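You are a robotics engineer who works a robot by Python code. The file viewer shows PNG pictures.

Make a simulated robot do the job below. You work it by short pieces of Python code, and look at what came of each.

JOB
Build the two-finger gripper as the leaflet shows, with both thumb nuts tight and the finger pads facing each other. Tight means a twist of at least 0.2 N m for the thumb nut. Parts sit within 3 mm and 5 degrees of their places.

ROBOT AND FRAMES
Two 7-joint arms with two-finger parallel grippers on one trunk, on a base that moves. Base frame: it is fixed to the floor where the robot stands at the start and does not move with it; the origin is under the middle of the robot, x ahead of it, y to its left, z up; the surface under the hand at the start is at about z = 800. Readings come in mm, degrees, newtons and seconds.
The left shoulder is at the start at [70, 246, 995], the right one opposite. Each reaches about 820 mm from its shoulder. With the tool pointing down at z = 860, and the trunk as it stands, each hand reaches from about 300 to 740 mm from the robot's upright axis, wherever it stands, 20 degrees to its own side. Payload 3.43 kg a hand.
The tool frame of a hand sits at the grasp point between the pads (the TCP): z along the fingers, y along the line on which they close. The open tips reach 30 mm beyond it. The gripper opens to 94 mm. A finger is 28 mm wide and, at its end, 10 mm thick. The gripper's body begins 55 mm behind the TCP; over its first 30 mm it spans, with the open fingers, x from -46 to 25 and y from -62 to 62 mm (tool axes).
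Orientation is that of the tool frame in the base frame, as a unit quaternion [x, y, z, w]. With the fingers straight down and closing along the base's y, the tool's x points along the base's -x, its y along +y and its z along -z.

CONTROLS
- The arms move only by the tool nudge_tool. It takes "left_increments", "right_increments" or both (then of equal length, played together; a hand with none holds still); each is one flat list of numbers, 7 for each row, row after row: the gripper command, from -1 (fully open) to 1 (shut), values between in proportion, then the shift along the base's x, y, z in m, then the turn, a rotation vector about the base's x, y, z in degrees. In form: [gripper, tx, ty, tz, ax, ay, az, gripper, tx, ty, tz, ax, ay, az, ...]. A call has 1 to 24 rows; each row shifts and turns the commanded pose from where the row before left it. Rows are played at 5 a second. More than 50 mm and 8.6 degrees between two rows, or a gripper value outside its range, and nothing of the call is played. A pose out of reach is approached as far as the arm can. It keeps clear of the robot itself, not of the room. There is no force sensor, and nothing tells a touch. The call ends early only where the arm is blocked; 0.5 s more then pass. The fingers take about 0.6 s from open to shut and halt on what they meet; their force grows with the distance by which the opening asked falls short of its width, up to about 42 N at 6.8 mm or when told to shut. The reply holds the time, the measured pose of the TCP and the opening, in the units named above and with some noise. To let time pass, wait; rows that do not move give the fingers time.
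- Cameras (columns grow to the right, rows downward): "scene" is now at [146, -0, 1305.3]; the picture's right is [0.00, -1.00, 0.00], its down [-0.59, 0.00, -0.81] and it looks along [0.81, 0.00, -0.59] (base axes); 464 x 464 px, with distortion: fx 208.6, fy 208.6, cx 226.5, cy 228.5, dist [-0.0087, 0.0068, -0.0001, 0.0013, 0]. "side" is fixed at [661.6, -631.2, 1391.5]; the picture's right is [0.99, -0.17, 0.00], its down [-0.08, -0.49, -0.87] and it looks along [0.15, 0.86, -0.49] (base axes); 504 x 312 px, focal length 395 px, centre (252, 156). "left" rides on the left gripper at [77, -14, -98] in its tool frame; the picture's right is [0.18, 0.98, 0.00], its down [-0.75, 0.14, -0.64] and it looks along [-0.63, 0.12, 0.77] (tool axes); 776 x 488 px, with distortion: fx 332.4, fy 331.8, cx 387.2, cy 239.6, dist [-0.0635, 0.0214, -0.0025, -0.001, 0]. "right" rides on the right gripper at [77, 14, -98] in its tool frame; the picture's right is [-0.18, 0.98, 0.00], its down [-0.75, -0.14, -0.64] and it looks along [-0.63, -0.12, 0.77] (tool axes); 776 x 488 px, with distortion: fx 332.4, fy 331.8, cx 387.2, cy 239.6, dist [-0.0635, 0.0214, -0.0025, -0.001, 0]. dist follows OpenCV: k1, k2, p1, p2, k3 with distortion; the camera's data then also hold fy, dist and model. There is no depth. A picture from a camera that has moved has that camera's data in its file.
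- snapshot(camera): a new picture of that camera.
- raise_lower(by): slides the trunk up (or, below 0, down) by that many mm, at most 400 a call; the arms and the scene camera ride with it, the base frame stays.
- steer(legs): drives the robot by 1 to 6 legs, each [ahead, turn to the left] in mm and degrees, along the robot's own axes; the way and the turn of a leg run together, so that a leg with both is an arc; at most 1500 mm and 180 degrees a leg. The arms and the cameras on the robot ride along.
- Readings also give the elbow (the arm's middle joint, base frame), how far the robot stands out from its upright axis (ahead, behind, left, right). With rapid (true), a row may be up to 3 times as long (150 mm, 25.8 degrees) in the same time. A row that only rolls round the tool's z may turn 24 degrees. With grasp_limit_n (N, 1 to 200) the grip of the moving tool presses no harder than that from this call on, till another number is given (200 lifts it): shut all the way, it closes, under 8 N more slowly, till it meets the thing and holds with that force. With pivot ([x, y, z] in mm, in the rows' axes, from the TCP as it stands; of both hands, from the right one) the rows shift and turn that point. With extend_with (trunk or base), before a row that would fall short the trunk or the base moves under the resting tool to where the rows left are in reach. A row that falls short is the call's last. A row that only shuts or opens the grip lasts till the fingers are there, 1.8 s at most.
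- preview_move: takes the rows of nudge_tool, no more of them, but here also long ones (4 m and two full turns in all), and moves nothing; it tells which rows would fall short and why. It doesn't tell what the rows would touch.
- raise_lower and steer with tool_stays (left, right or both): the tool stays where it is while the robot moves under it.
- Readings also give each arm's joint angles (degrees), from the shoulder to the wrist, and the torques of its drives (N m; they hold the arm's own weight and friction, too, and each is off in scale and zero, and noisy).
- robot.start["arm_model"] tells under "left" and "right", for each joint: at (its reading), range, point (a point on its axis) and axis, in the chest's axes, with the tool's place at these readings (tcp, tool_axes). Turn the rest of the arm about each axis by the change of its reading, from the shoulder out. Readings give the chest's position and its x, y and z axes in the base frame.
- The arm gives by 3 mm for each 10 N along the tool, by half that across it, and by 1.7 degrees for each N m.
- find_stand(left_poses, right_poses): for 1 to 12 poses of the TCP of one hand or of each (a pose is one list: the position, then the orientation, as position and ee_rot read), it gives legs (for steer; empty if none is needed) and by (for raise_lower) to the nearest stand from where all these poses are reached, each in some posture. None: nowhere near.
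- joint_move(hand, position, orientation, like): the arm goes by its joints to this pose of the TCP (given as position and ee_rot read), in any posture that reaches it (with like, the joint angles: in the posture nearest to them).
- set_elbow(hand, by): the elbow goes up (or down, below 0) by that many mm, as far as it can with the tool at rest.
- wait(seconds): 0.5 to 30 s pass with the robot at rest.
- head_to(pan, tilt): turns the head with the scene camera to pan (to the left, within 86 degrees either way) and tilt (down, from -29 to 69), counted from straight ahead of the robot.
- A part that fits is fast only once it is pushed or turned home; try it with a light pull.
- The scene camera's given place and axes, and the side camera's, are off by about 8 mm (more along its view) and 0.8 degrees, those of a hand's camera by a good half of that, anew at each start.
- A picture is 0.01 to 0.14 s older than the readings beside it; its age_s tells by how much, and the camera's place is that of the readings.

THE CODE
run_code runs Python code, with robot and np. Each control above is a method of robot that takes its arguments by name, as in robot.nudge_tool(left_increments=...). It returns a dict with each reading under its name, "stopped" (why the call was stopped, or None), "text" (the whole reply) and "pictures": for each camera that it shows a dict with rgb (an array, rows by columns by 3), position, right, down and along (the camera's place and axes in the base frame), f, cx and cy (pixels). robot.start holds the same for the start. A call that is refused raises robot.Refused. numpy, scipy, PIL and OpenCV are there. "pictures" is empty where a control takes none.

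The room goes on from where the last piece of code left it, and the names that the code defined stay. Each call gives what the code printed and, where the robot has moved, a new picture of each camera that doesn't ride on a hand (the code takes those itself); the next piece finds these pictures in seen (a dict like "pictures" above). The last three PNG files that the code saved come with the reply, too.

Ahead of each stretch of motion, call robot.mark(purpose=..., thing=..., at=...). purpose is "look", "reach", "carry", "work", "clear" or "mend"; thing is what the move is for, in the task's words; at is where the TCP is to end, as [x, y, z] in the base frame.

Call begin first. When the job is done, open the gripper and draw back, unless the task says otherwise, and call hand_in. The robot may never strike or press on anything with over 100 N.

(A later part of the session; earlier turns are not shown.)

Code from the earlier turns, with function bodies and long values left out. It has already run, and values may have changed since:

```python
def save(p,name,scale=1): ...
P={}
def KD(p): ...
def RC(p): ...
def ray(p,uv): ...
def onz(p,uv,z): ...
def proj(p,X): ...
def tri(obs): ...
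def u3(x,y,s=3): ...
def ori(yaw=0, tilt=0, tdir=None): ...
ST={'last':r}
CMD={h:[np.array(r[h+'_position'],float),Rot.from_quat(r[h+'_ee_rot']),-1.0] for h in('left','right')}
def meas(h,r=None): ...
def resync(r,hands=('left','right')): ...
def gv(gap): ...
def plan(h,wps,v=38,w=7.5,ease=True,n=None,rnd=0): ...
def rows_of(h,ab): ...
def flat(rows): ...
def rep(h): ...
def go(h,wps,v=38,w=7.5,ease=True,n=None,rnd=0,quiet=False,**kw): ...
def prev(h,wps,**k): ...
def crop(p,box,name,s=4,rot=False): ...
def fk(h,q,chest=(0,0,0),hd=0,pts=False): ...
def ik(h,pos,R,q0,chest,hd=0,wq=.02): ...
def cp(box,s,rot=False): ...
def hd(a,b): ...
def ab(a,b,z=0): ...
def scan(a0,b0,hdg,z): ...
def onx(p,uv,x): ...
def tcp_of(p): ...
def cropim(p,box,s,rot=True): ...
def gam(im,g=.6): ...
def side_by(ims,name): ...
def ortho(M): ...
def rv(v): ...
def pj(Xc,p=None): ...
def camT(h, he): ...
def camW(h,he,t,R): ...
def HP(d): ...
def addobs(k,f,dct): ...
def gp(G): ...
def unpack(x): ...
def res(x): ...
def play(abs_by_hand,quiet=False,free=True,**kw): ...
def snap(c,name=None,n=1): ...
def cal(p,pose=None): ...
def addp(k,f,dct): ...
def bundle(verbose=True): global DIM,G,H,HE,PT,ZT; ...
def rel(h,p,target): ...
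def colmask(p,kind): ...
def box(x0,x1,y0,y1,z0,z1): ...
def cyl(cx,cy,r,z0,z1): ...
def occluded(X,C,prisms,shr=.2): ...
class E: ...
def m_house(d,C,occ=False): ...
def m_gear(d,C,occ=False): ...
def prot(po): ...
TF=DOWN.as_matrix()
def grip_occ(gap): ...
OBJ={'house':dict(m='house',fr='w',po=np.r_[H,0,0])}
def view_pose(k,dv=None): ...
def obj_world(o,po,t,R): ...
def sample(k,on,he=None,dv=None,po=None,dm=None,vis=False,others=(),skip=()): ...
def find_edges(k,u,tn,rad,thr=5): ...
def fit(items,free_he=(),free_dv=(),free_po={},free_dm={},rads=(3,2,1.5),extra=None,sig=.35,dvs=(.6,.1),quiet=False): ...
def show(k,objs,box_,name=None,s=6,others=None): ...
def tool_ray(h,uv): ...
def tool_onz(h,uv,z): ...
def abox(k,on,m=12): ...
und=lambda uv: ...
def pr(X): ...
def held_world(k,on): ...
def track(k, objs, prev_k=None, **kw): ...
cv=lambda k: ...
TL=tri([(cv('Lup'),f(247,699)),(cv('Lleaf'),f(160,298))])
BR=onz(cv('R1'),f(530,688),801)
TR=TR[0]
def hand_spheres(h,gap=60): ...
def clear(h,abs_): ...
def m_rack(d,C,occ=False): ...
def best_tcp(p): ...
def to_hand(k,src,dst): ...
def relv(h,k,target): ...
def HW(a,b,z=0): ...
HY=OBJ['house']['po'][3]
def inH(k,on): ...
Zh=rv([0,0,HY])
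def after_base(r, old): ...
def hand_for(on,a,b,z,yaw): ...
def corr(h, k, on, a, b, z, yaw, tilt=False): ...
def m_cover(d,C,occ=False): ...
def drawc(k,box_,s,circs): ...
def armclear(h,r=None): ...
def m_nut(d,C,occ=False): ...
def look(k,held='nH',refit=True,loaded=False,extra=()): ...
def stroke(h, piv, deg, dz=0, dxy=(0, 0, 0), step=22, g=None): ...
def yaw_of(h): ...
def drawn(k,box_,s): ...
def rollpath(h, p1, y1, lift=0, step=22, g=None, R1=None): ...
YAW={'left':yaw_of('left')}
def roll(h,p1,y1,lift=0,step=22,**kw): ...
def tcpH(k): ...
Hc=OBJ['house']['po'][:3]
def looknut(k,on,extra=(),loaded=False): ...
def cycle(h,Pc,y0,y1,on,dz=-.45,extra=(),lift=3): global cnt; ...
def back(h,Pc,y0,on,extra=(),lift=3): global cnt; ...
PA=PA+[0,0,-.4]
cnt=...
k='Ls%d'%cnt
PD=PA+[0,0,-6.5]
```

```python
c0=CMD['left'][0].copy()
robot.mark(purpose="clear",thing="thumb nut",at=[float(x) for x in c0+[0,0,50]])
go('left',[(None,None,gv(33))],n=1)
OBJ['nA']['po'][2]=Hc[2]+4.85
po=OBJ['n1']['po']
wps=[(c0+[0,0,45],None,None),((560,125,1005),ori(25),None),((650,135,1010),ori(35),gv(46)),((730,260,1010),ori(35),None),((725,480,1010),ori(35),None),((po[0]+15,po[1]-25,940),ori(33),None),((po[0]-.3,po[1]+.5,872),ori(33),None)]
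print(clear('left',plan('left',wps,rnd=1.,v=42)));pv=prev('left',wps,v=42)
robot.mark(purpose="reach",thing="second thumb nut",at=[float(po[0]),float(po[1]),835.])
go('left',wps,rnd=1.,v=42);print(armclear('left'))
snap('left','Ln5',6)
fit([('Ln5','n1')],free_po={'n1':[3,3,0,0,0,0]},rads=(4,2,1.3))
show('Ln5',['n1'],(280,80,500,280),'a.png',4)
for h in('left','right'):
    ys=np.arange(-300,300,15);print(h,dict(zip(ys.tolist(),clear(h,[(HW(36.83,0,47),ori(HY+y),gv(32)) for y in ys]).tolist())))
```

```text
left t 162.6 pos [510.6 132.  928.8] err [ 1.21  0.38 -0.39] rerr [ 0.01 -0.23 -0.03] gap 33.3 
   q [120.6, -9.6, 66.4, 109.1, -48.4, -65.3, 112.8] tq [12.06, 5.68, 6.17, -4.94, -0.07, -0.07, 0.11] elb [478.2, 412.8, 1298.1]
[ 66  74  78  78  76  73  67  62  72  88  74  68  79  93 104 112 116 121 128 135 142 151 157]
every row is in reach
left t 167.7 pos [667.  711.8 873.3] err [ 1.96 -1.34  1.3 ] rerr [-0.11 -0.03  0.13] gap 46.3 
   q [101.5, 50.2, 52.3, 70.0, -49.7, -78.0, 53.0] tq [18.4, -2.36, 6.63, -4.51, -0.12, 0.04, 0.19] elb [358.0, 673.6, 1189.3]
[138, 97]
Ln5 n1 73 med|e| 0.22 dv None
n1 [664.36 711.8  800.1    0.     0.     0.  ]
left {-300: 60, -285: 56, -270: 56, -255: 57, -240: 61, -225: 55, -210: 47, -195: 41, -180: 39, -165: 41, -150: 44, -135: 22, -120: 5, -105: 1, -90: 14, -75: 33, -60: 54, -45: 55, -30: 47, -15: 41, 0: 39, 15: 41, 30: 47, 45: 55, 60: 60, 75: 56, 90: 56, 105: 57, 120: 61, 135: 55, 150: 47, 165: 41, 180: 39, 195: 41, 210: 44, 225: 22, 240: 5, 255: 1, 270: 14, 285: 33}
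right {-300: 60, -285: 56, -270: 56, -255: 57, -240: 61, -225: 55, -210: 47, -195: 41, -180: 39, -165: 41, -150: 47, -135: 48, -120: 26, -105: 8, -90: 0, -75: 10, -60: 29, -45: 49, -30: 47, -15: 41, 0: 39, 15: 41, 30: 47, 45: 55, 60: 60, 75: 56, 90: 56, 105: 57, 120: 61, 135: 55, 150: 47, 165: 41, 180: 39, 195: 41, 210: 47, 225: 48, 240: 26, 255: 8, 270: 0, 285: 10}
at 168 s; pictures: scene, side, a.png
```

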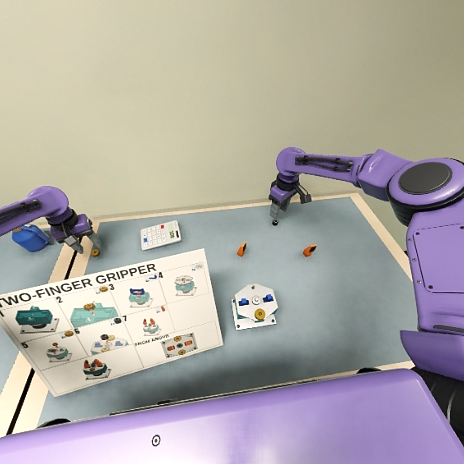

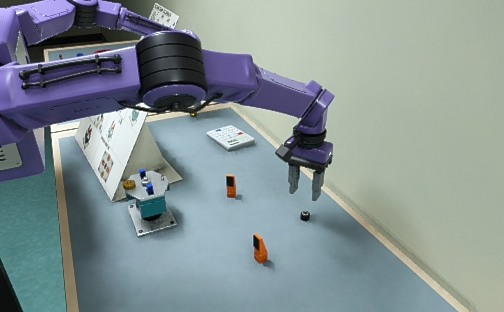

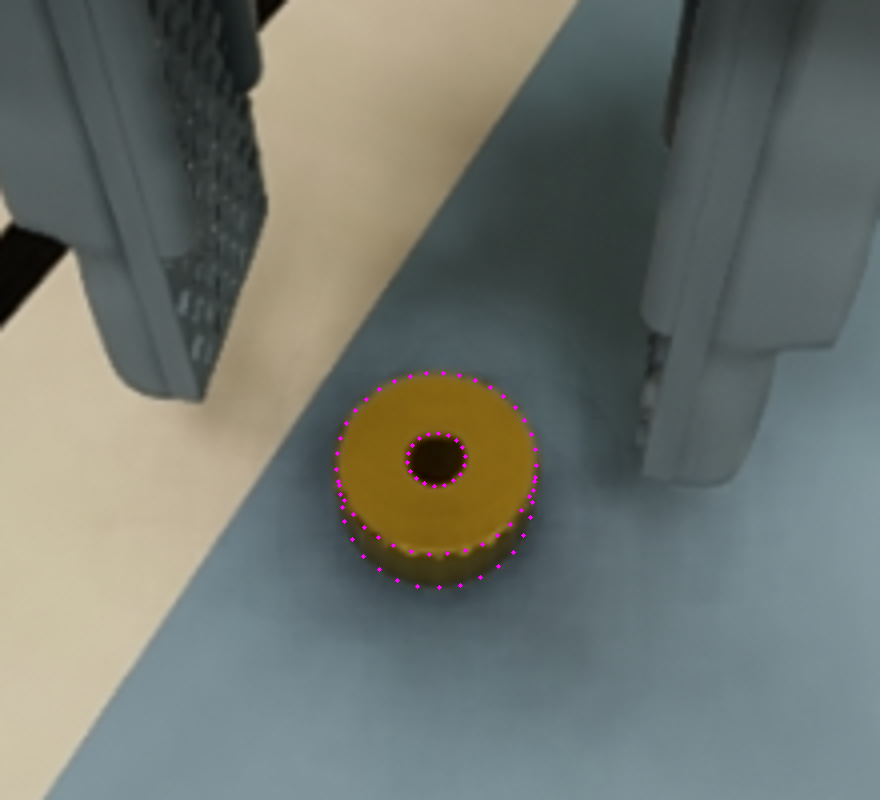

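```python
r=robot.set_elbow(hand='left',by=45);ST['last']=r;print(r['stopped'],armclear('left'))
po=OBJ['n1']['po'];tg=relv('left','Ln5',(po[0],po[1],838.0))
go('left',[(tg,None,None)],v=10);print(armclear('left'))
snap('left','Ln6',5);fit([('Ln6','n1')],free_dv=['Ln6'],dvs=(1.,.12),rads=(4,2,1.3));print(to_hand('Ln6','n1','nH'))
ims=[show('Ln6',['n1'],(300,130,480,280),None,4)]
if np.hypot(*OBJ['nH']['po'][:2])<2.5 and colmask(P['Ln6'],'brass')[155:245,350:430].sum()>1500:
    go('left',[(None,None,1)],n=1)
    snap('left','Ln7',5);OBJ['nH']['po'][3:]=0;fit([('Ln7','nH')],free_po={'nH':[2,2,.5,0,0,0]},rads=(4,2,1.3))
    ims.append(show('Ln7',['nH'],(300,130,480,280),None,4))
side_by(ims,'a.png')
```

```text
None [170, 127]
left t 170.4 pos [663.8 712.4 838. ] err [ 0.3  -0.21  0.48] rerr [-0.11 -0.03  0.13] gap 46.3 
   q [108.2, 39.7, 28.1, 68.0, -34.3, -62.1, 41.3] tq [18.42, -3.07, 4.87, -7.01, 0.01, 0.05, 0.16] elb [393.1, 646.6, 1210.0]
[151, 109]
Ln6 n1 72 med|e| 0.18 dv [-0.21 -0.25 -0.5  -0.01 -0.03 -0.  ]
[  0.75  -0.76 -37.23 -33.22   0.07   0.09]
left t 171.4 pos [664.2 712.6 838.3] err [ 0.7  -0.01  0.78] rerr [-0.11 -0.03  0.13] gap 24.4 
   q [108.2, 39.6, 28.2, 67.8, -34.1, -62.3, 41.2] tq [18.79, -2.98, 5.24, -6.28, -0.03, 0.0, 0.2] elb [393.1, 646.6, 1210.0]
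Ln7 nH 50 med|e| 0.24 dv None
nH [  0.54  -0.07 -37.02   0.     0.     0.  ]
at 171 s; pictures: scene, side, a.png
```

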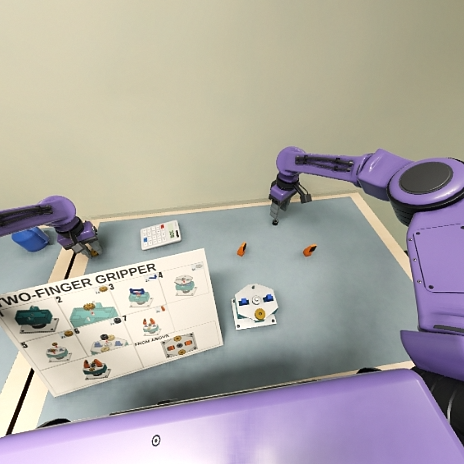

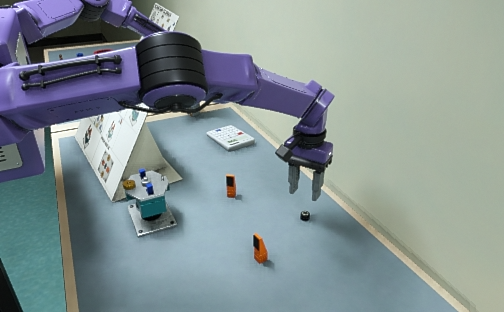

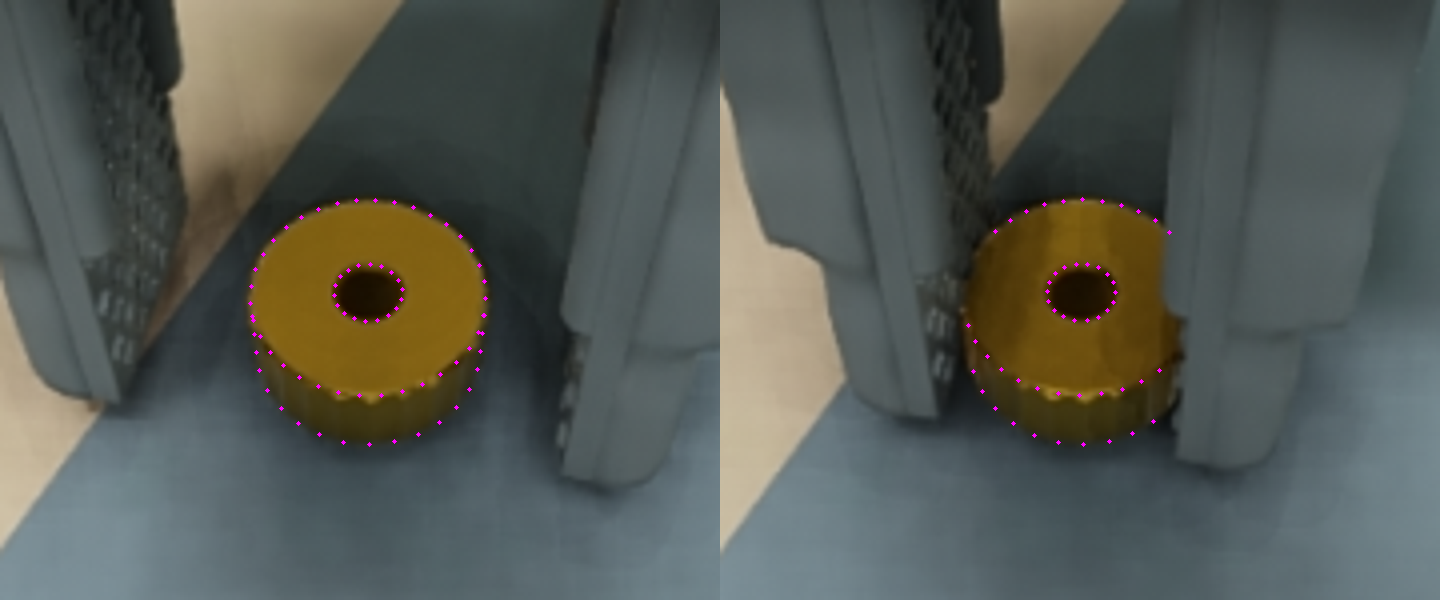

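```python
c0=CMD['left'][0].copy()
Rt=ori(HY+35);tp=HW(36.83,0,23)-Rt.as_matrix()@TF@OBJ['nH']['po'][:3]-np.array([.5,-.5,-.2])
wps=[(c0+[5,-8,70],None,None),((730,500,1000),ori(35),None),((725,260,1010),ori(42),None),(tp+[55,-12,55],ori(49),None),(tp+[0,0,25],Rt,None),(tp,None,None)]
print(clear('left',plan('left',wps,rnd=1.,v=42)));pv=prev('left',wps,v=42)
robot.mark(purpose="carry",thing="second thumb nut",at=[float(x) for x in HW(36.83,0,46)])
go('left',wps,rnd=1.,v=42);print(armclear('left'));YAW['left']=HY+35
look('Lb1',extra=('nA',))
show('Lb1',['house','cover','nH','nA'],(200,0,560,290),'a.png',4,others=['nA','nH','cover','house','r1','r2'])
```

```text
[154 146 137 130 124 120 118 112 101  86  72  71  85  70  53  51  62  65  56  52]
every row is in reach
left t 176.0 pos [580.8 153.2 949.1] err [1.17 1.55 0.69] rerr [ 0.1  -0.21  0.08] gap 24.4 
   q [135.9, -15.9, 53.7, 99.5, -22.8, -55.4, 128.2] tq [13.25, 7.24, 3.54, -7.23, -0.04, 0.06, 0.14] elb [443.5, 372.9, 1349.3]
[265, 141]
Lb1 part in housing [37.07  1.58 23.26 35.07 -0.18 -0.15] in hand [  0.62   0.05 -37.02] true-cmd [0.21 1.04 0.06]
at 176 s; pictures: scene, side, a.png
```

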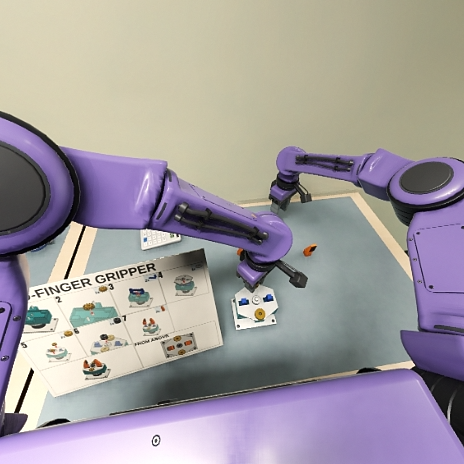

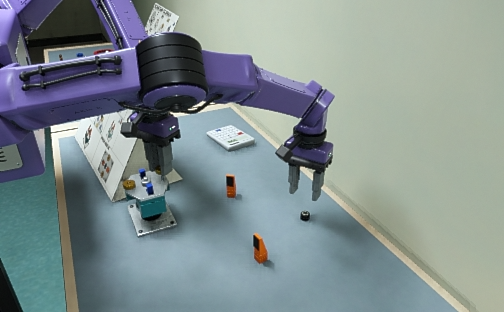

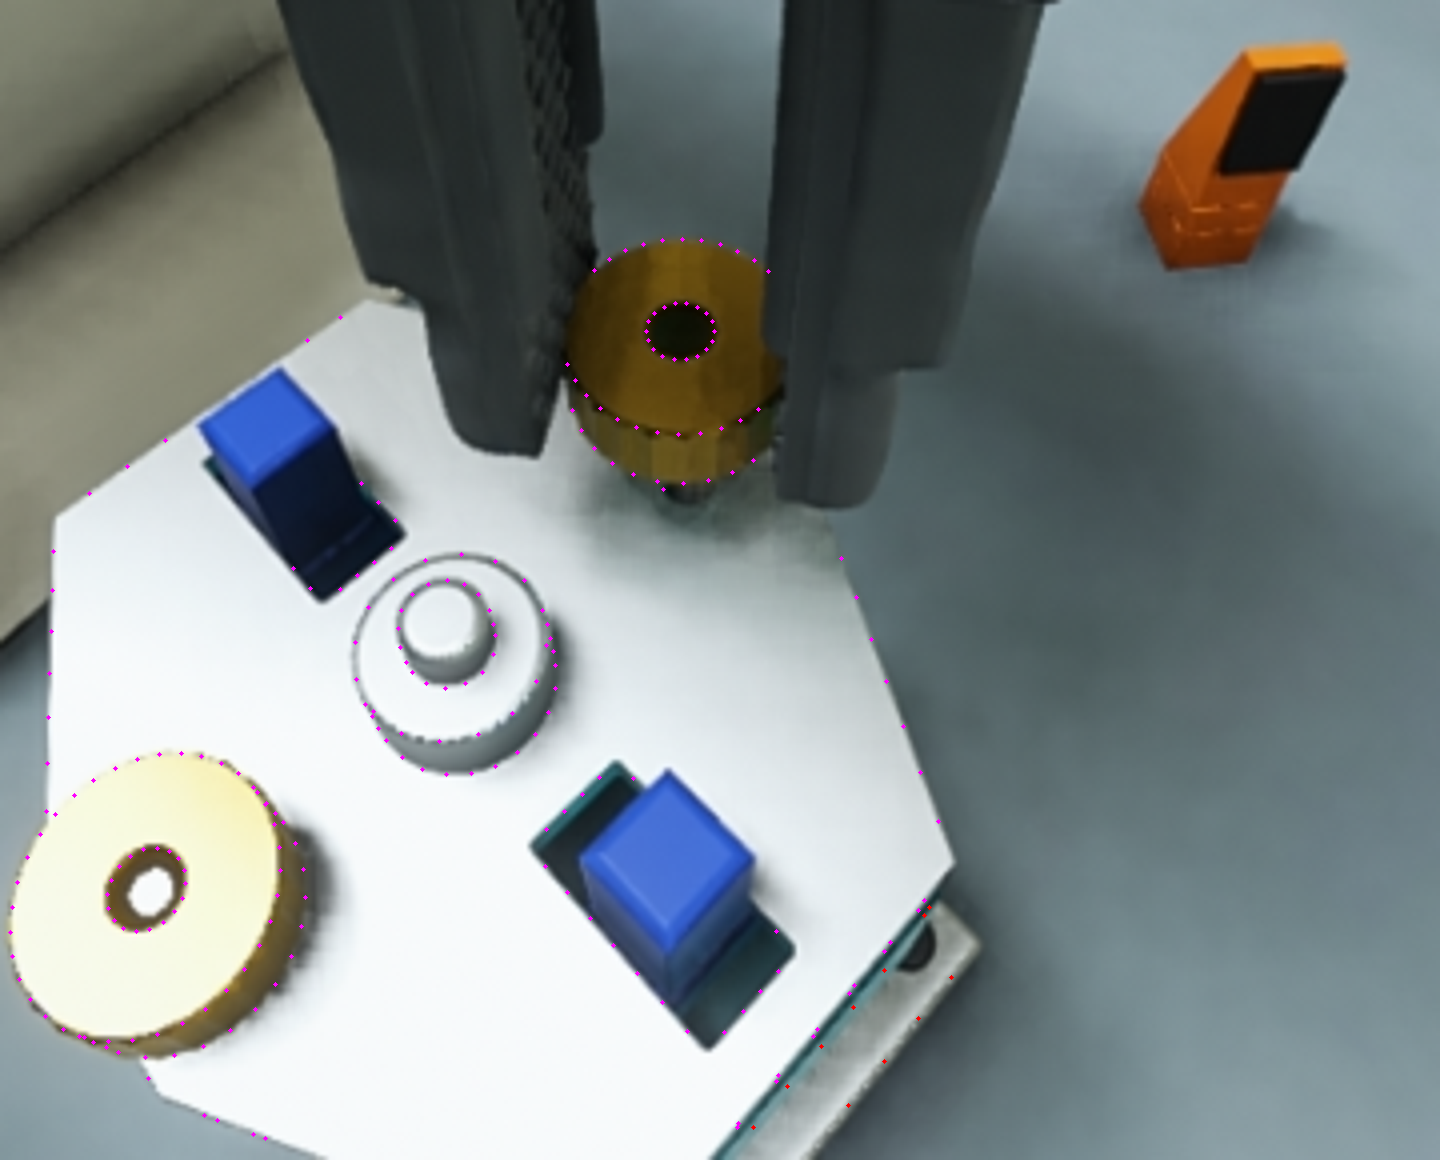

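```python
tp,_=corr('left','Lb1','nH',36.83,0,19.6,None)
go('left',[(tp,None,None)],v=3)
look('Lb2',extra=('nA',));e=inH('Lb2','nH')
tp,_=corr('left','Lb2','nH',36.83,0,7.6,None);c0=CMD['left'][0].copy()
tp[:2]=c0[:2]+.7*(tp[:2]-c0[:2])
go('left',[(np.r_[tp[:2],c0[2]-1],None,None),(tp,None,None)],v=3)
look('Lb3',extra=('nA',),loaded=True);e=inH('Lb3','nH')
if e[2]<10.2:
    robot.mark(purpose="work",thing="second thumb nut",at=[float(x) for x in CMD['left'][0]])
    play({'left':stroke('left',OBJ['nH']['po'],-70,dz=-.2)});YAW['left']-=70
    look('Lb4',extra=('nA',),loaded=True);k='Lb4'
else: k='Lb3'
print(armclear('left'))
show(k,['house','cover','nH','nA'],(200,0,560,290),'a.png',4,others=['nA','nH','cover','house','r1','r2'])
```

```text
left t 177.0 pos [581.  149.7 945.1] err [ 1.16 -0.37  0.34] rerr [ 0.2  -0.16  0.08] gap 24.4 
   q [135.5, -16.6, 53.4, 98.9, -22.8, -55.1, 128.1] tq [12.28, 7.37, 3.58, -7.28, -0.15, 0.16, 0.16] elb [442.1, 372.4, 1347.3]
Lb2 part in housing [37.12 -0.82 19.2  35.07  0.21 -0.09] in hand [  0.66   0.04 -37.02] true-cmd [ 0.8   0.08 -0.35]
left t 178.3 pos [581.8 150.6 934.7] err [2.32 0.04 1.54] rerr [ 0.1  -0.21  0.08] gap 24.4 
   q [131.6, -15.4, 54.3, 98.8, -28.4, -56.0, 131.9] tq [11.92, 5.17, 4.15, -6.56, 0.07, 0.29, 0.12] elb [455.8, 383.6, 1331.8]
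Lb3 part in housing [37.1  -0.1   9.14 35.08  0.05 -0.1 ] in hand [  0.64  -0.07 -37.02] true-cmd [0.83 0.45 1.19]
left t 179.6 pos [580.7 152.2 935.3] err [1.34 0.91 2.34] rerr [-0.06 -0.34  0.14] gap 24.4 
   q [117.9, -7.0, 62.9, 99.2, -44.6, -68.7, 76.4] tq [12.68, 2.42, 7.07, -4.53, 0.31, 0.31, 0.08] elb [483.2, 425.8, 1289.1]
Lb4 part in housing [ 36.77  -0.09   9.47 -34.95   0.02  -0.33] in hand [  0.51  -0.08 -37.02] true-cmd [0.48 0.32 1.72]
[214, 118]
at 180 s; pictures: scene, side, a.png
```

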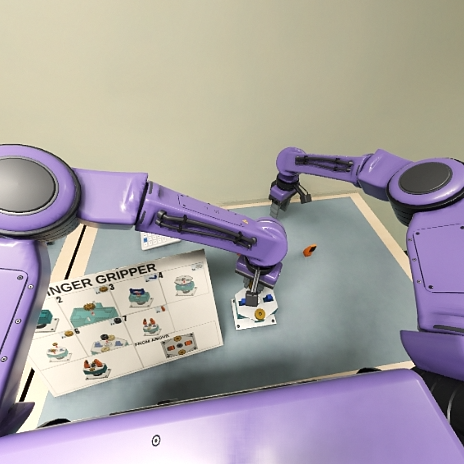

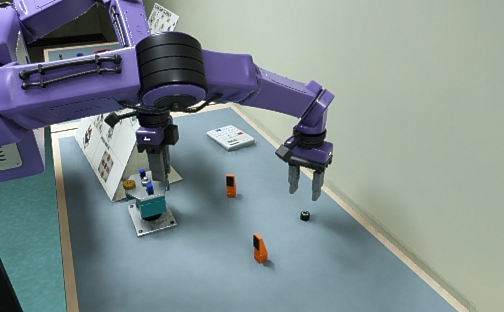

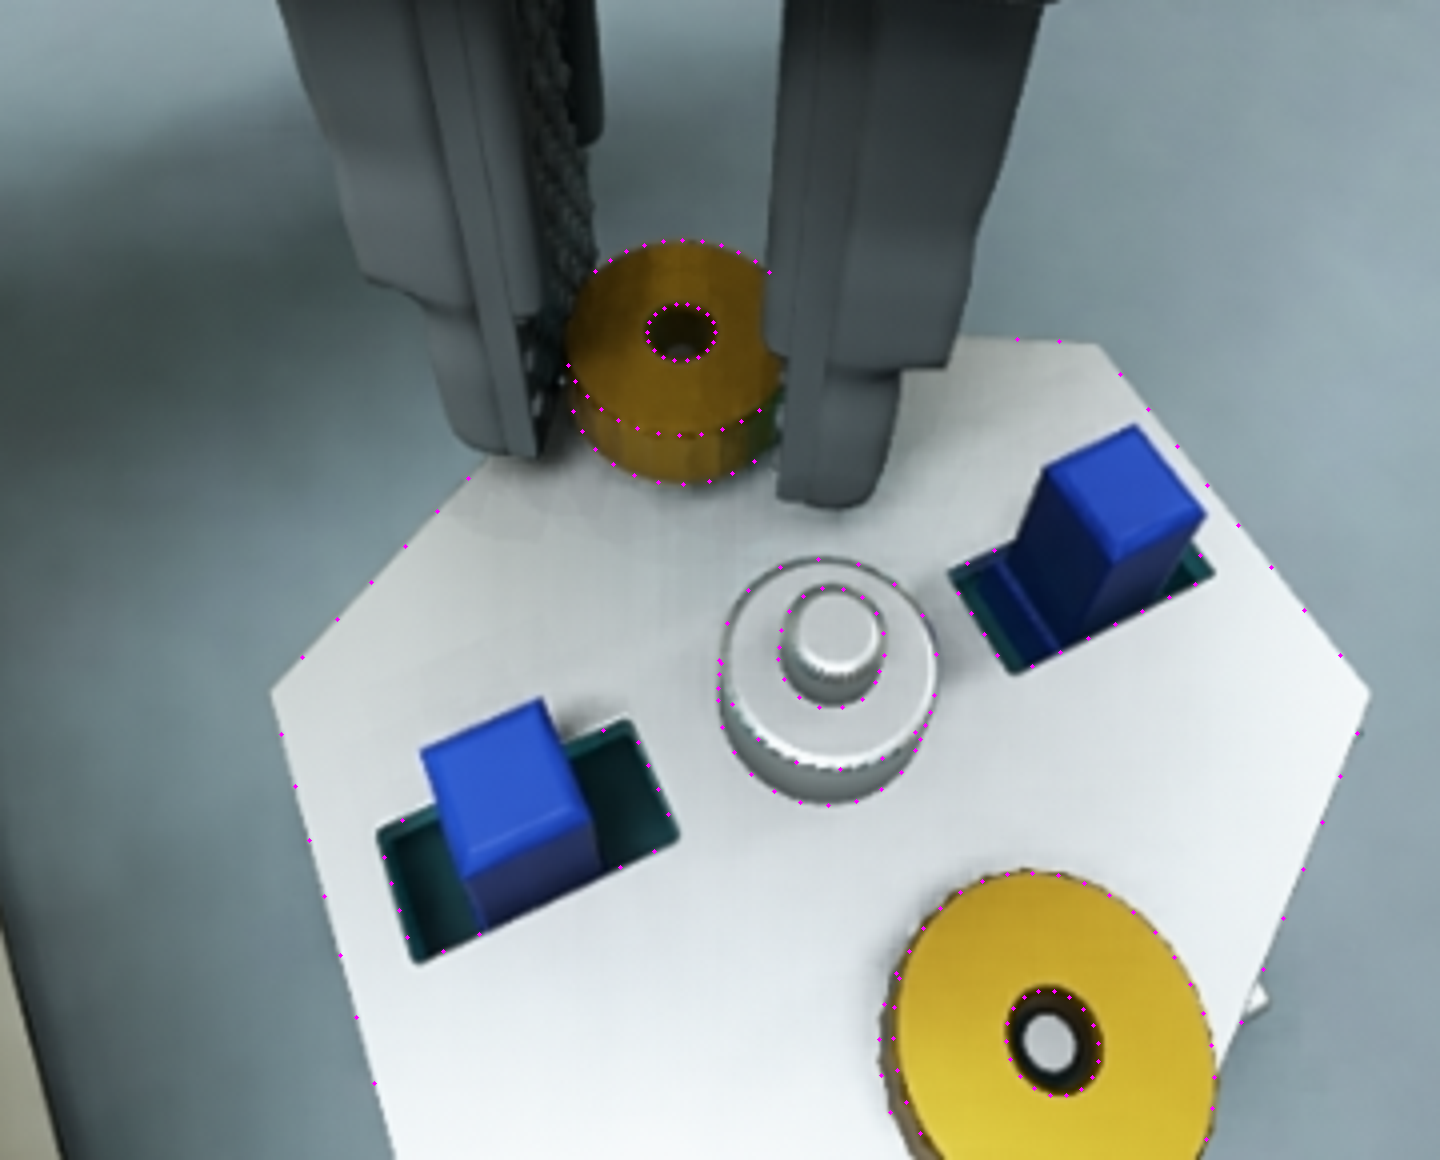

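```python
c0=CMD['left'][0].copy()
robot.mark(purpose="clear",thing="second thumb nut",at=[720.,480.,1020.])
go('left',[(None,None,gv(33))],n=1,quiet=True)
OBJ['nB']=dict(m='nut',fr='w',po=np.r_[HW(36.83,0,9.),0,0,0]);looknut('Lb5','nB',('nA',))
wl=[(c0+[3,-3,45],None,None),((670,145,1010),ori(15),None),((735,260,1020),ori(25),None),((715,480,1030),ori(25),None)]
aL=plan('left',wl,rnd=1.,v=42)
OFFR=np.array([-1.9,.2,-.1]);PB=HW(36.83,0,47.4)-OFFR
wr=[((880,20,950),ori(125),gv(38)),((690,105,985),ori(210),gv(33)),(PB+[10,-3,35],ori(HY+220),None),(PB+[0,0,9],None,None)]
aR=plan('right',wr,rnd=1.,v=36,w=8.2)
print(len(aL),len(aR),clear('left',aL),clear('right',aR))
print([int(np.linalg.norm(aL[min(i,len(aL)-1)][0]-aR[i][0])) for i in range(len(aR))])
A2=aL+[aL[-1]]*(len(aR)-len(aL))
print(robot.preview_move(left_increments=flat(rows_of('left',A2[:24])),right_increments=flat(rows_of('right',aR[:24])))['text'])
```

```text
Lb5 tcp [35.13 -1.22 45.24] nut z 9.24 true-cmd [-0.13 -1.4   0.47] q7 76.4 tq7 0.25
16 25 [ 50  54  58  64  72  78  78  79  89  83  72  70  80  91 102 108] [309 310 312 315 319 324 329 332 334 327 311 292 275 258 242 218 195 173 152 131 110  88  71  59  54]
[329, 321, 307, 290, 274, 260, 254, 259, 272, 291, 312, 334, 358, 384, 411, 418, 407, 398, 389, 380, 372, 364, 360, 361, 364]
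every row is in reach
at 180 s; pictures: scene, side
```

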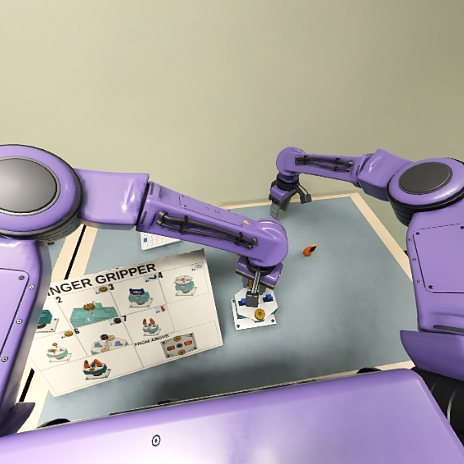

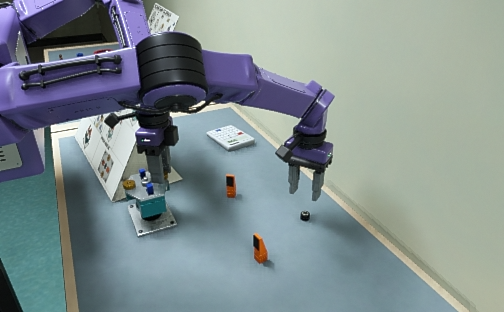

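```python
aR=plan('right',wr,rnd=1.,v=44,w=8.4)
if len(aR)>24: aR=aR[:23]+[aR[-1]]
rr=np.array(rows_of('right',aR));print(len(aR),np.linalg.norm(rr[:,4:],axis=1).max(),np.linalg.norm(rr[:,1:4],axis=1).max())
robot.mark(purpose="reach",thing="second thumb nut",at=[float(x) for x in PB])
play({'left':aL,'right':aR});YAW['right']=HY+220;print(armclear('left'),armclear('right'))
looknut('Rb1','nB',('nA',))
show('Rb1',['house','cover','nB','nA'],(200,20,560,310),'a.png',4,others=['nA','nB','cover','house','r1','r2'])
```

```text
24 8.32396664506869 0.0339929039754258
left t 185.6 pos [ 716.5  479.1 1031.2] err [ 1.5 -0.9  1.2] rerr [-0.17 -0.27  0.07] gap 33.2 
   q [124.7, 27.8, 49.0, 84.4, -30.9, -86.9, 75.0] tq [18.55, -0.52, 7.01, -6.38, 0.05, -0.1, 0.23] elb [411.5, 593.7, 1299.2]
right t 185.6 pos [581.5 153.  943.1] err [-0.93  1.67 -1.59] rerr [ 0.36  0.06 -0.41] gap 34.0 
   q [108.1, 44.0, 67.2, 132.0, -61.2, -87.6, -109.5] tq [12.33, 0.48, 5.73, -0.84, 0.01, 0.12, -0.17] elb [614.4, -169.4, 1224.1]
[222, 213] [407, 142]
Rb1 tcp [37.02  0.66 55.58] nut z 8.54 true-cmd [-1.9   0.89 -0.92] q7 -109.5 tq7 -0.17
at 186 s; pictures: scene, side, a.png
```

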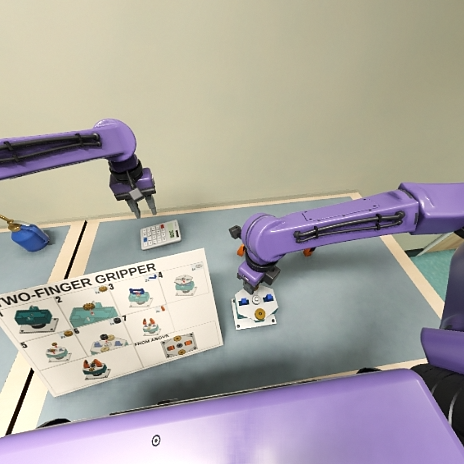

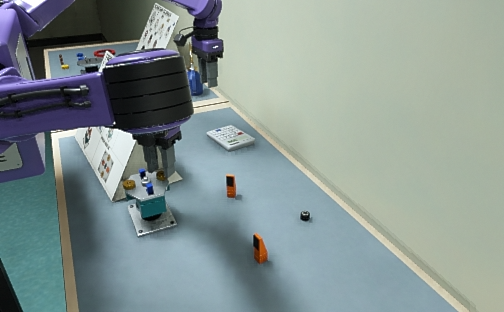

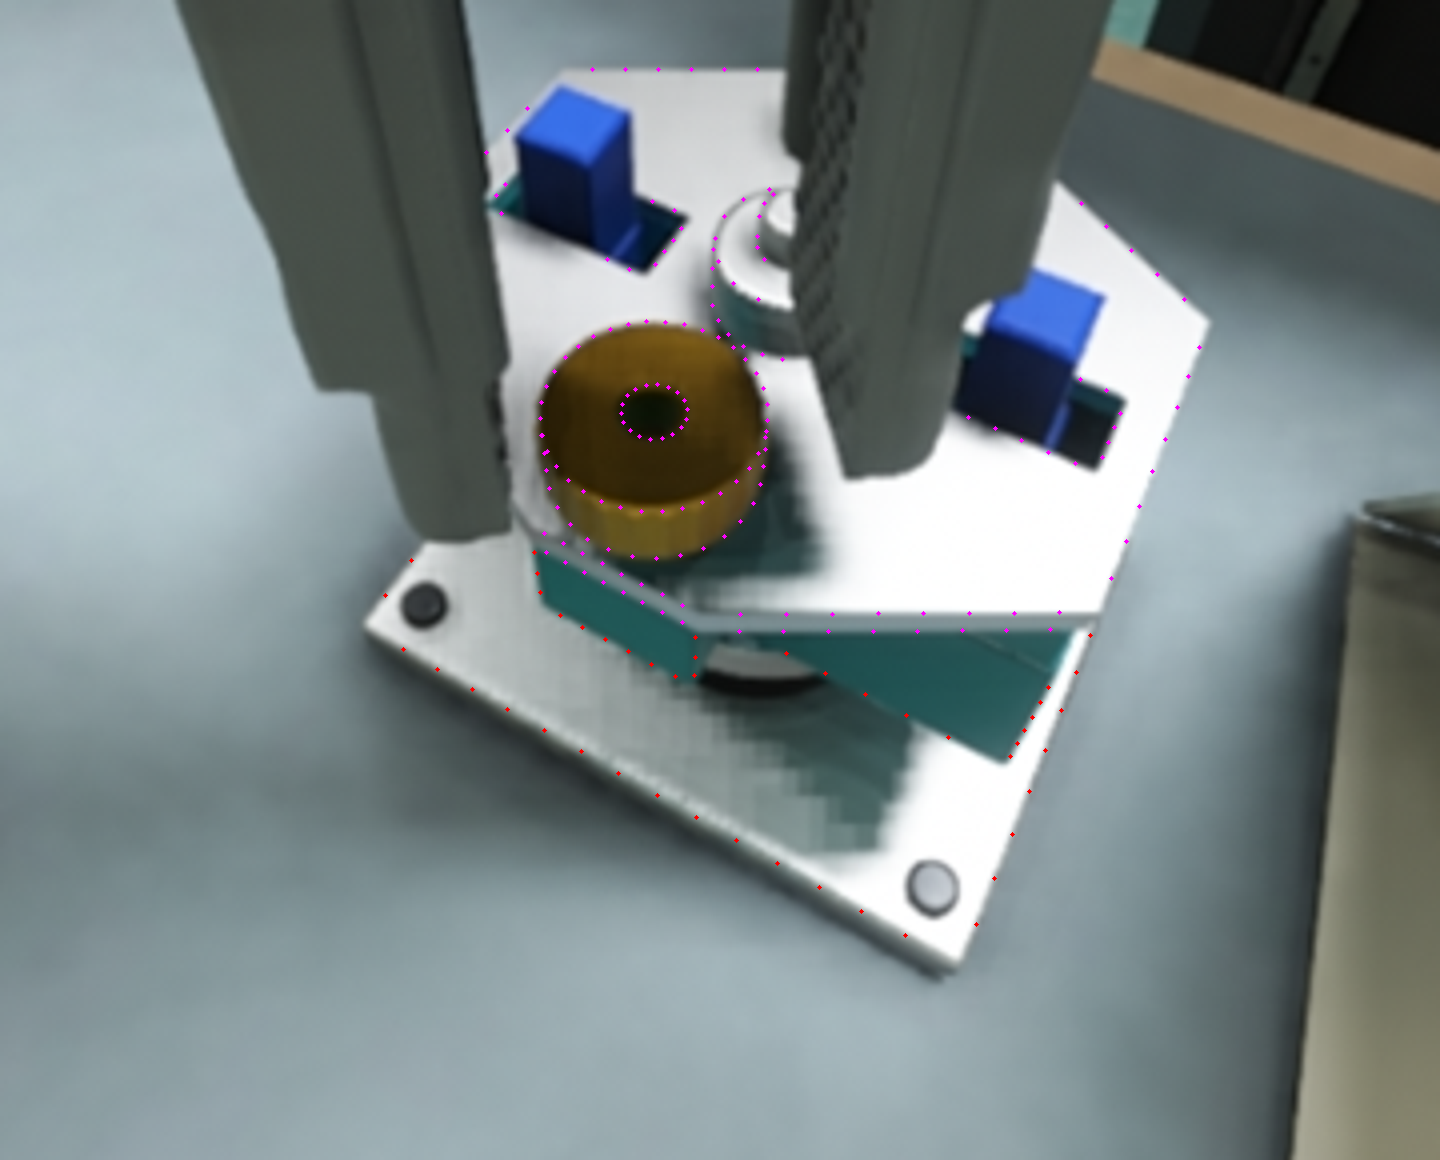

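```python
e=tcpH('Rb1');PB=CMD['right'][0]+Zh@(np.array([36.83,0,47.7])-e)*[.8,.8,1]
go('right',[(PB,None,None)],v=5,quiet=True,grasp_limit_n=18)
robot.mark(purpose="work",thing="second thumb nut",at=[float(x) for x in PB])
t=cycle('right',PB,220,-45,'nB',dz=-.65);rep('right')
cnt+=1;looknut('Rs%d'%cnt,'nB',('nA',),loaded=True);k1='Rs%d'%cnt
z=back('right',PB,220,'nB',('nA',));rep('right');k2='Rs%d'%cnt
side_by([show(k,['house','cover','nB'],(300,120,480,280),None,4,others=['nB','nA','cover','house']) for k in(k1,k2)],'a.png')
```

```text
gap 25.2 25.2 tq7 -0.2 -> -0.14 lag -0.54 err [-1.93  0.72 -1.06] [407, 139] None
right t 190.8 pos [580.5 151.5 935.1] err [-1.93  0.72 -1.06] rerr [ 0.31  0.28 -0.54] gap 25.2 
   q [146.3, 12.5, 32.2, 131.8, -40.7, -40.2, 123.4] tq [10.74, 1.45, 2.07, -2.63, 0.41, 0.12, -0.14] elb [535.2, -54.1, 1392.6]
Rs18 tcp [36.93 -0.32 46.45] nut z 8.11 true-cmd [-1.71  0.47 -1.52] q7 123.4 tq7 -0.14
Rs19 tcp [36.8  -0.38 48.13] nut z 7.68 true-cmd [-1.82  0.38 -0.49] q7 -109.7 tq7 -0.19
right t 194.3 pos [581.2 151.7 936.8] err [-1.23  0.92 -0.01] rerr [ 0.2   0.11 -0.31] gap 32.1 
   q [107.8, 43.7, 66.1, 131.9, -62.6, -86.6, -109.7] tq [12.51, -0.27, 5.43, -0.9, -0.01, -0.01, -0.19] elb [615.0, -170.3, 1222.5]
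at 194 s; pictures: scene, side, a.png
```

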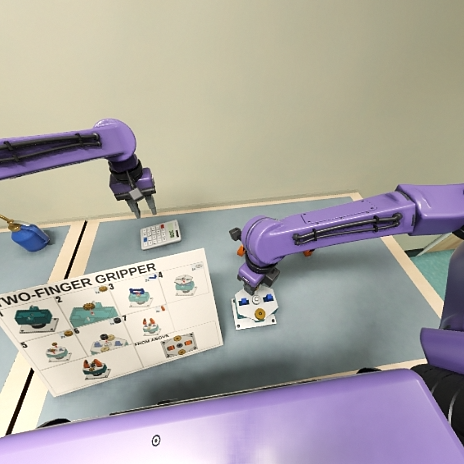

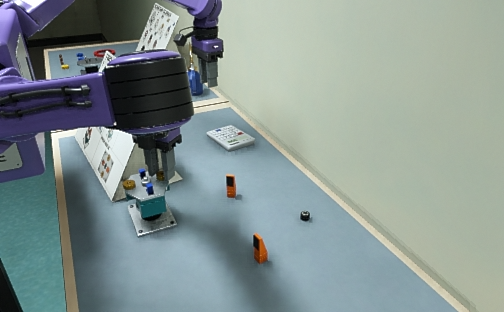

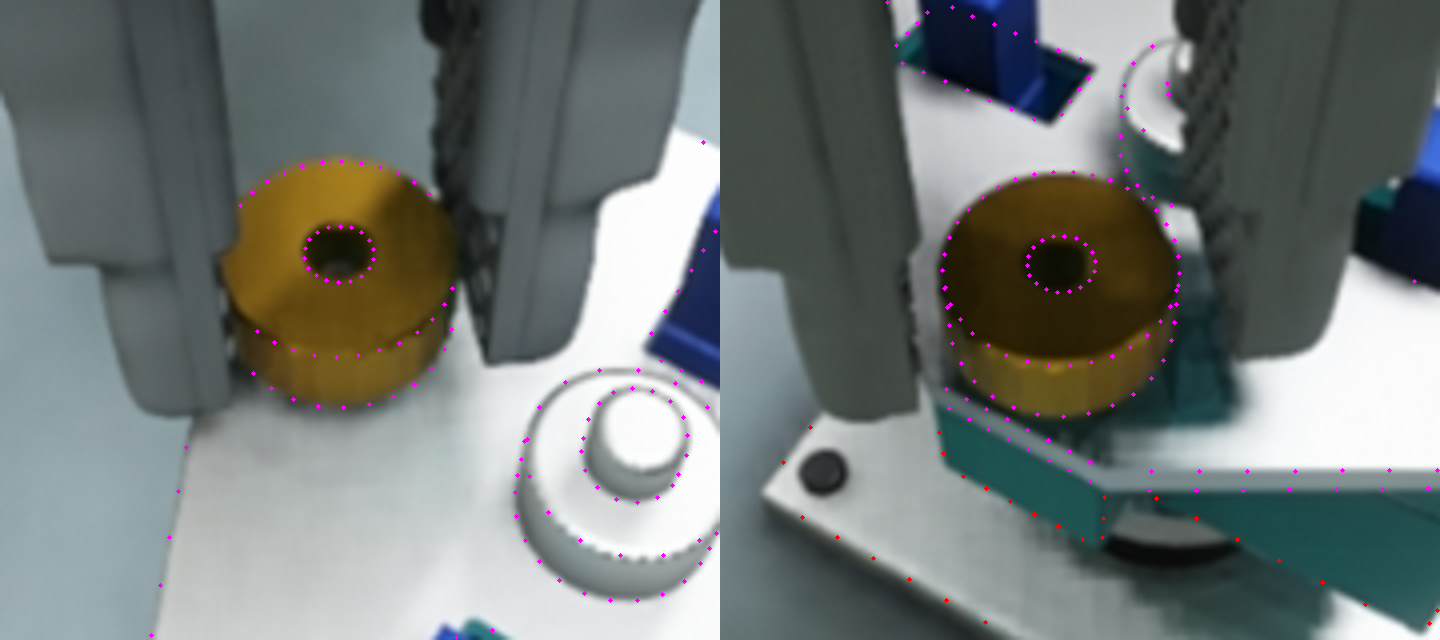

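```python
for i in range(4):
    t=cycle('right',PB,220,-45,'nB',dz=-.45)
    if ST['last']['stopped'] or ST['last']['right_finger_gap']<23: break
    z0=z;z=back('right',PB,220,'nB',('nA',))
    if z0-z<.35: break
show('Rs%d'%cnt,['house','cover','nB'],(300,120,480,280),'a.png',6,others=['nB','nA','cover','house'])
```

```text
gap 25.2 24.7 tq7 -0.26 -> -0.19 lag -0.18 err [-0.73  1.02 -0.66] [407, 139] None
Rs20 tcp [36.68  0.08 48.67] nut z 6.94 true-cmd [-2.06  0.79  0.05] q7 -108.8 tq7 -0.25
gap 24.7 24.8 tq7 -0.16 -> -0.15 lag -0.76 err [ 0.87  1.12 -0.36] [405, 138] None
Rs21 tcp [36.82 -0.05 48.44] nut z 6.37 true-cmd [-1.89  0.7  -0.18] q7 -109.2 tq7 -0.24
gap 24.7 24.9 tq7 -0.16 -> -0.14 lag -0.29 err [-1.23  0.72 -1.16] [406, 140] None
Rs22 tcp [36.8   0.1  48.84] nut z 5.62 true-cmd [-1.96  0.84  0.21] q7 -108.5 tq7 -0.26
gap 24.7 24.6 tq7 -0.12 -> -0.14 lag -0.43 err [-1.63 -0.18  0.84] [406, 139] None
Rs23 tcp [36.9  -0.34 49.14] nut z 4.86 true-cmd [-1.74  0.45  0.51] q7 -108.5 tq7 -0.22
at 225 s; pictures: scene, side, a.png
```

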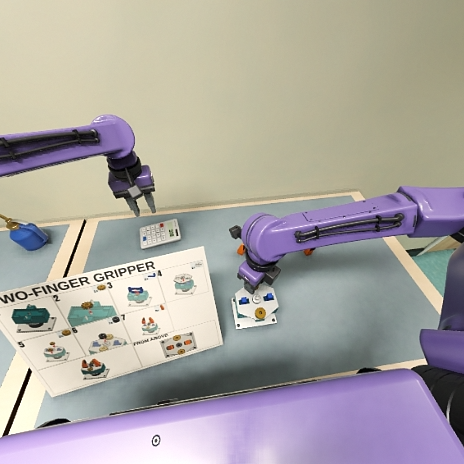

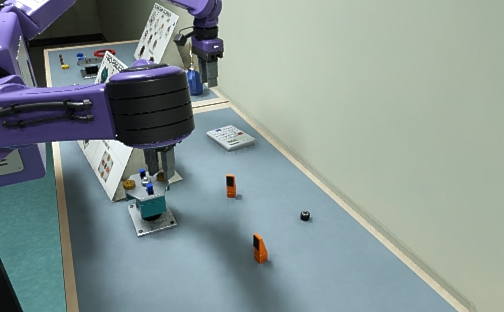

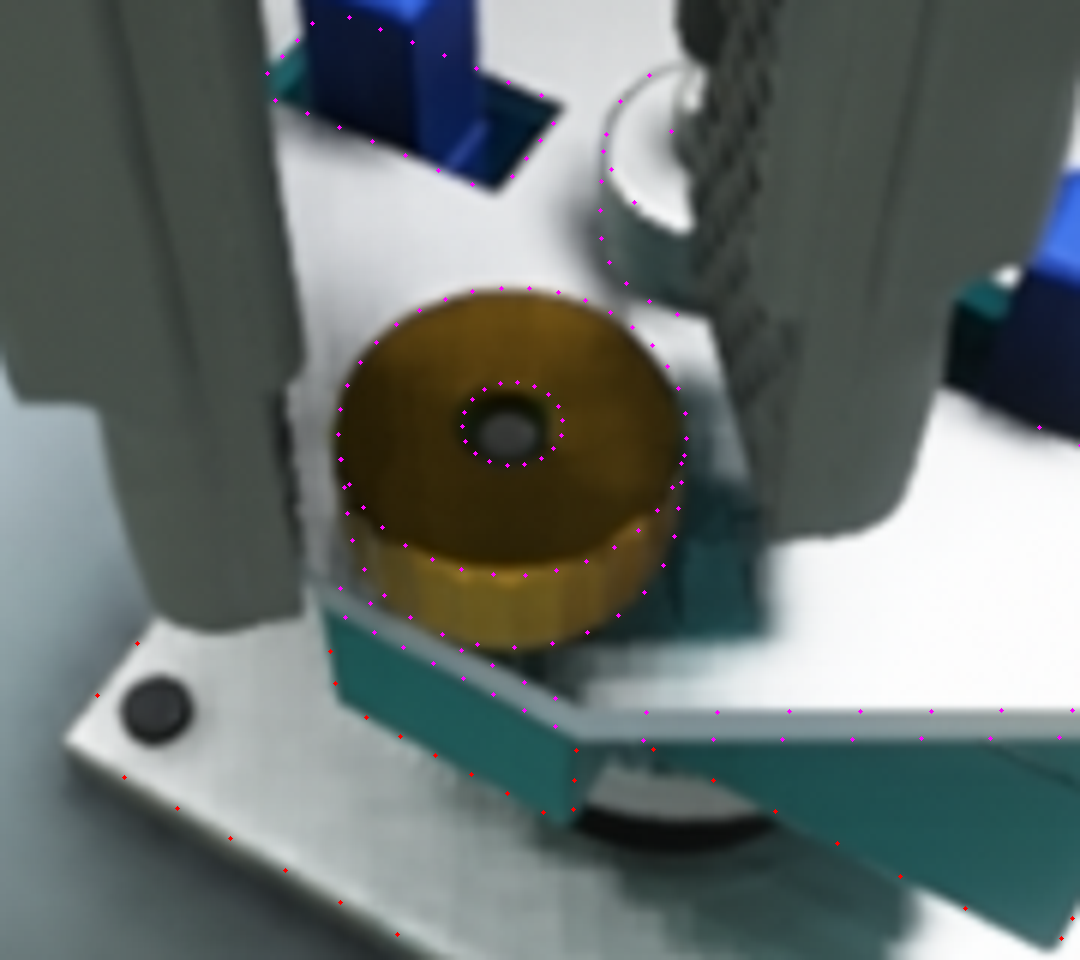

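```python
print(ST['last']['text'])
q=snap('side','SD3',4)
side_by([cropim(P['side'],(50,20,220,220),4,False),cropim(q,(50,20,220,220),4,False)],'a.png')
s_=snap('scene','S7',4)
print(proj(s_,[TR,TL[0],BR]),proj(P['S4'],[TR,TL[0],BR]))
side_by([cropim(P['S4'],(0,220,240,410),3,False),cropim(s_,(0,220,240,410),3,False)],'b.png')
for k in ['Rb1','Rs19','Rs20','Rs21','Rs22','Rs23']: print(k,P[k]['rd']['chest position'],P[k]['rd']['right_elbow'])
```

```text
clock: 224.8
left_position: [716.0, 478.4, 1031.0]
left_ee_rot: [-0.217, 0.976, -0.002, 0.002]
left_finger_gap: 33.2
left_joint angles: [125.3, 27.8, 49.2, 84.1, -30.0, -87.9, 75.2]
left_joint torques: [17.88, -1.51, 6.63, -6.15, -0.07, 0.04, 0.18]
left_elbow: [407.3, 591.7, 1297.1]
right_position: [582.1, 151.9, 937.0]
right_ee_rot: [0.884, 0.468, -0.001, -0.002]
right_finger_gap: 31.4
right_joint angles: [105.3, 44.9, 69.9, 132.1, -61.2, -90.4, -108.5]
right_joint torques: [11.61, 0.61, 5.85, -0.68, -0.01, 0.09, -0.22]
right_elbow: [612.2, -174.7, 1207.6]
right joints allow a turn about the tool's z of: [360.0, -70.0]
trunk travel left (down, up): [-740.0, 100.0]
robot x, y, heading: [218.1, 161.6, 15.6]
stands out: [622.0, 272.0, 442.0, 502.0]
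chest position: [218.5, 163.9, 1158.7]
chest axes: [[0.9631, 0.2693, -0.0002], [-0.2693, 0.9631, 0.0001], [0.0002, 0.0, 1.0]]
head pan, tilt: [-8.0, 51.9]
[[200.43 247.63]
 [-27.37 301.4 ]
 [219.89 345.16]] [[200.6  249.39]
 [-23.82 302.93]
 [219.89 345.56]]
Rb1 [217.9, 163.4, 1164.5] [614.4, -169.4, 1224.1]
Rs19 [217.7, 163.3, 1164.5] [615.0, -170.3, 1222.5]
Rs20 [217.0, 163.3, 1160.7] [612.4, -170.6, 1215.2]
Rs21 [218.1, 162.6, 1158.6] [611.5, -171.1, 1217.0]
Rs22 [216.9, 163.3, 1156.8] [614.0, -173.4, 1210.6]
Rs23 [218.5, 163.9, 1158.7] [612.2, -174.7, 1207.6]
at 225 s; pictures: a.png, b.png
```

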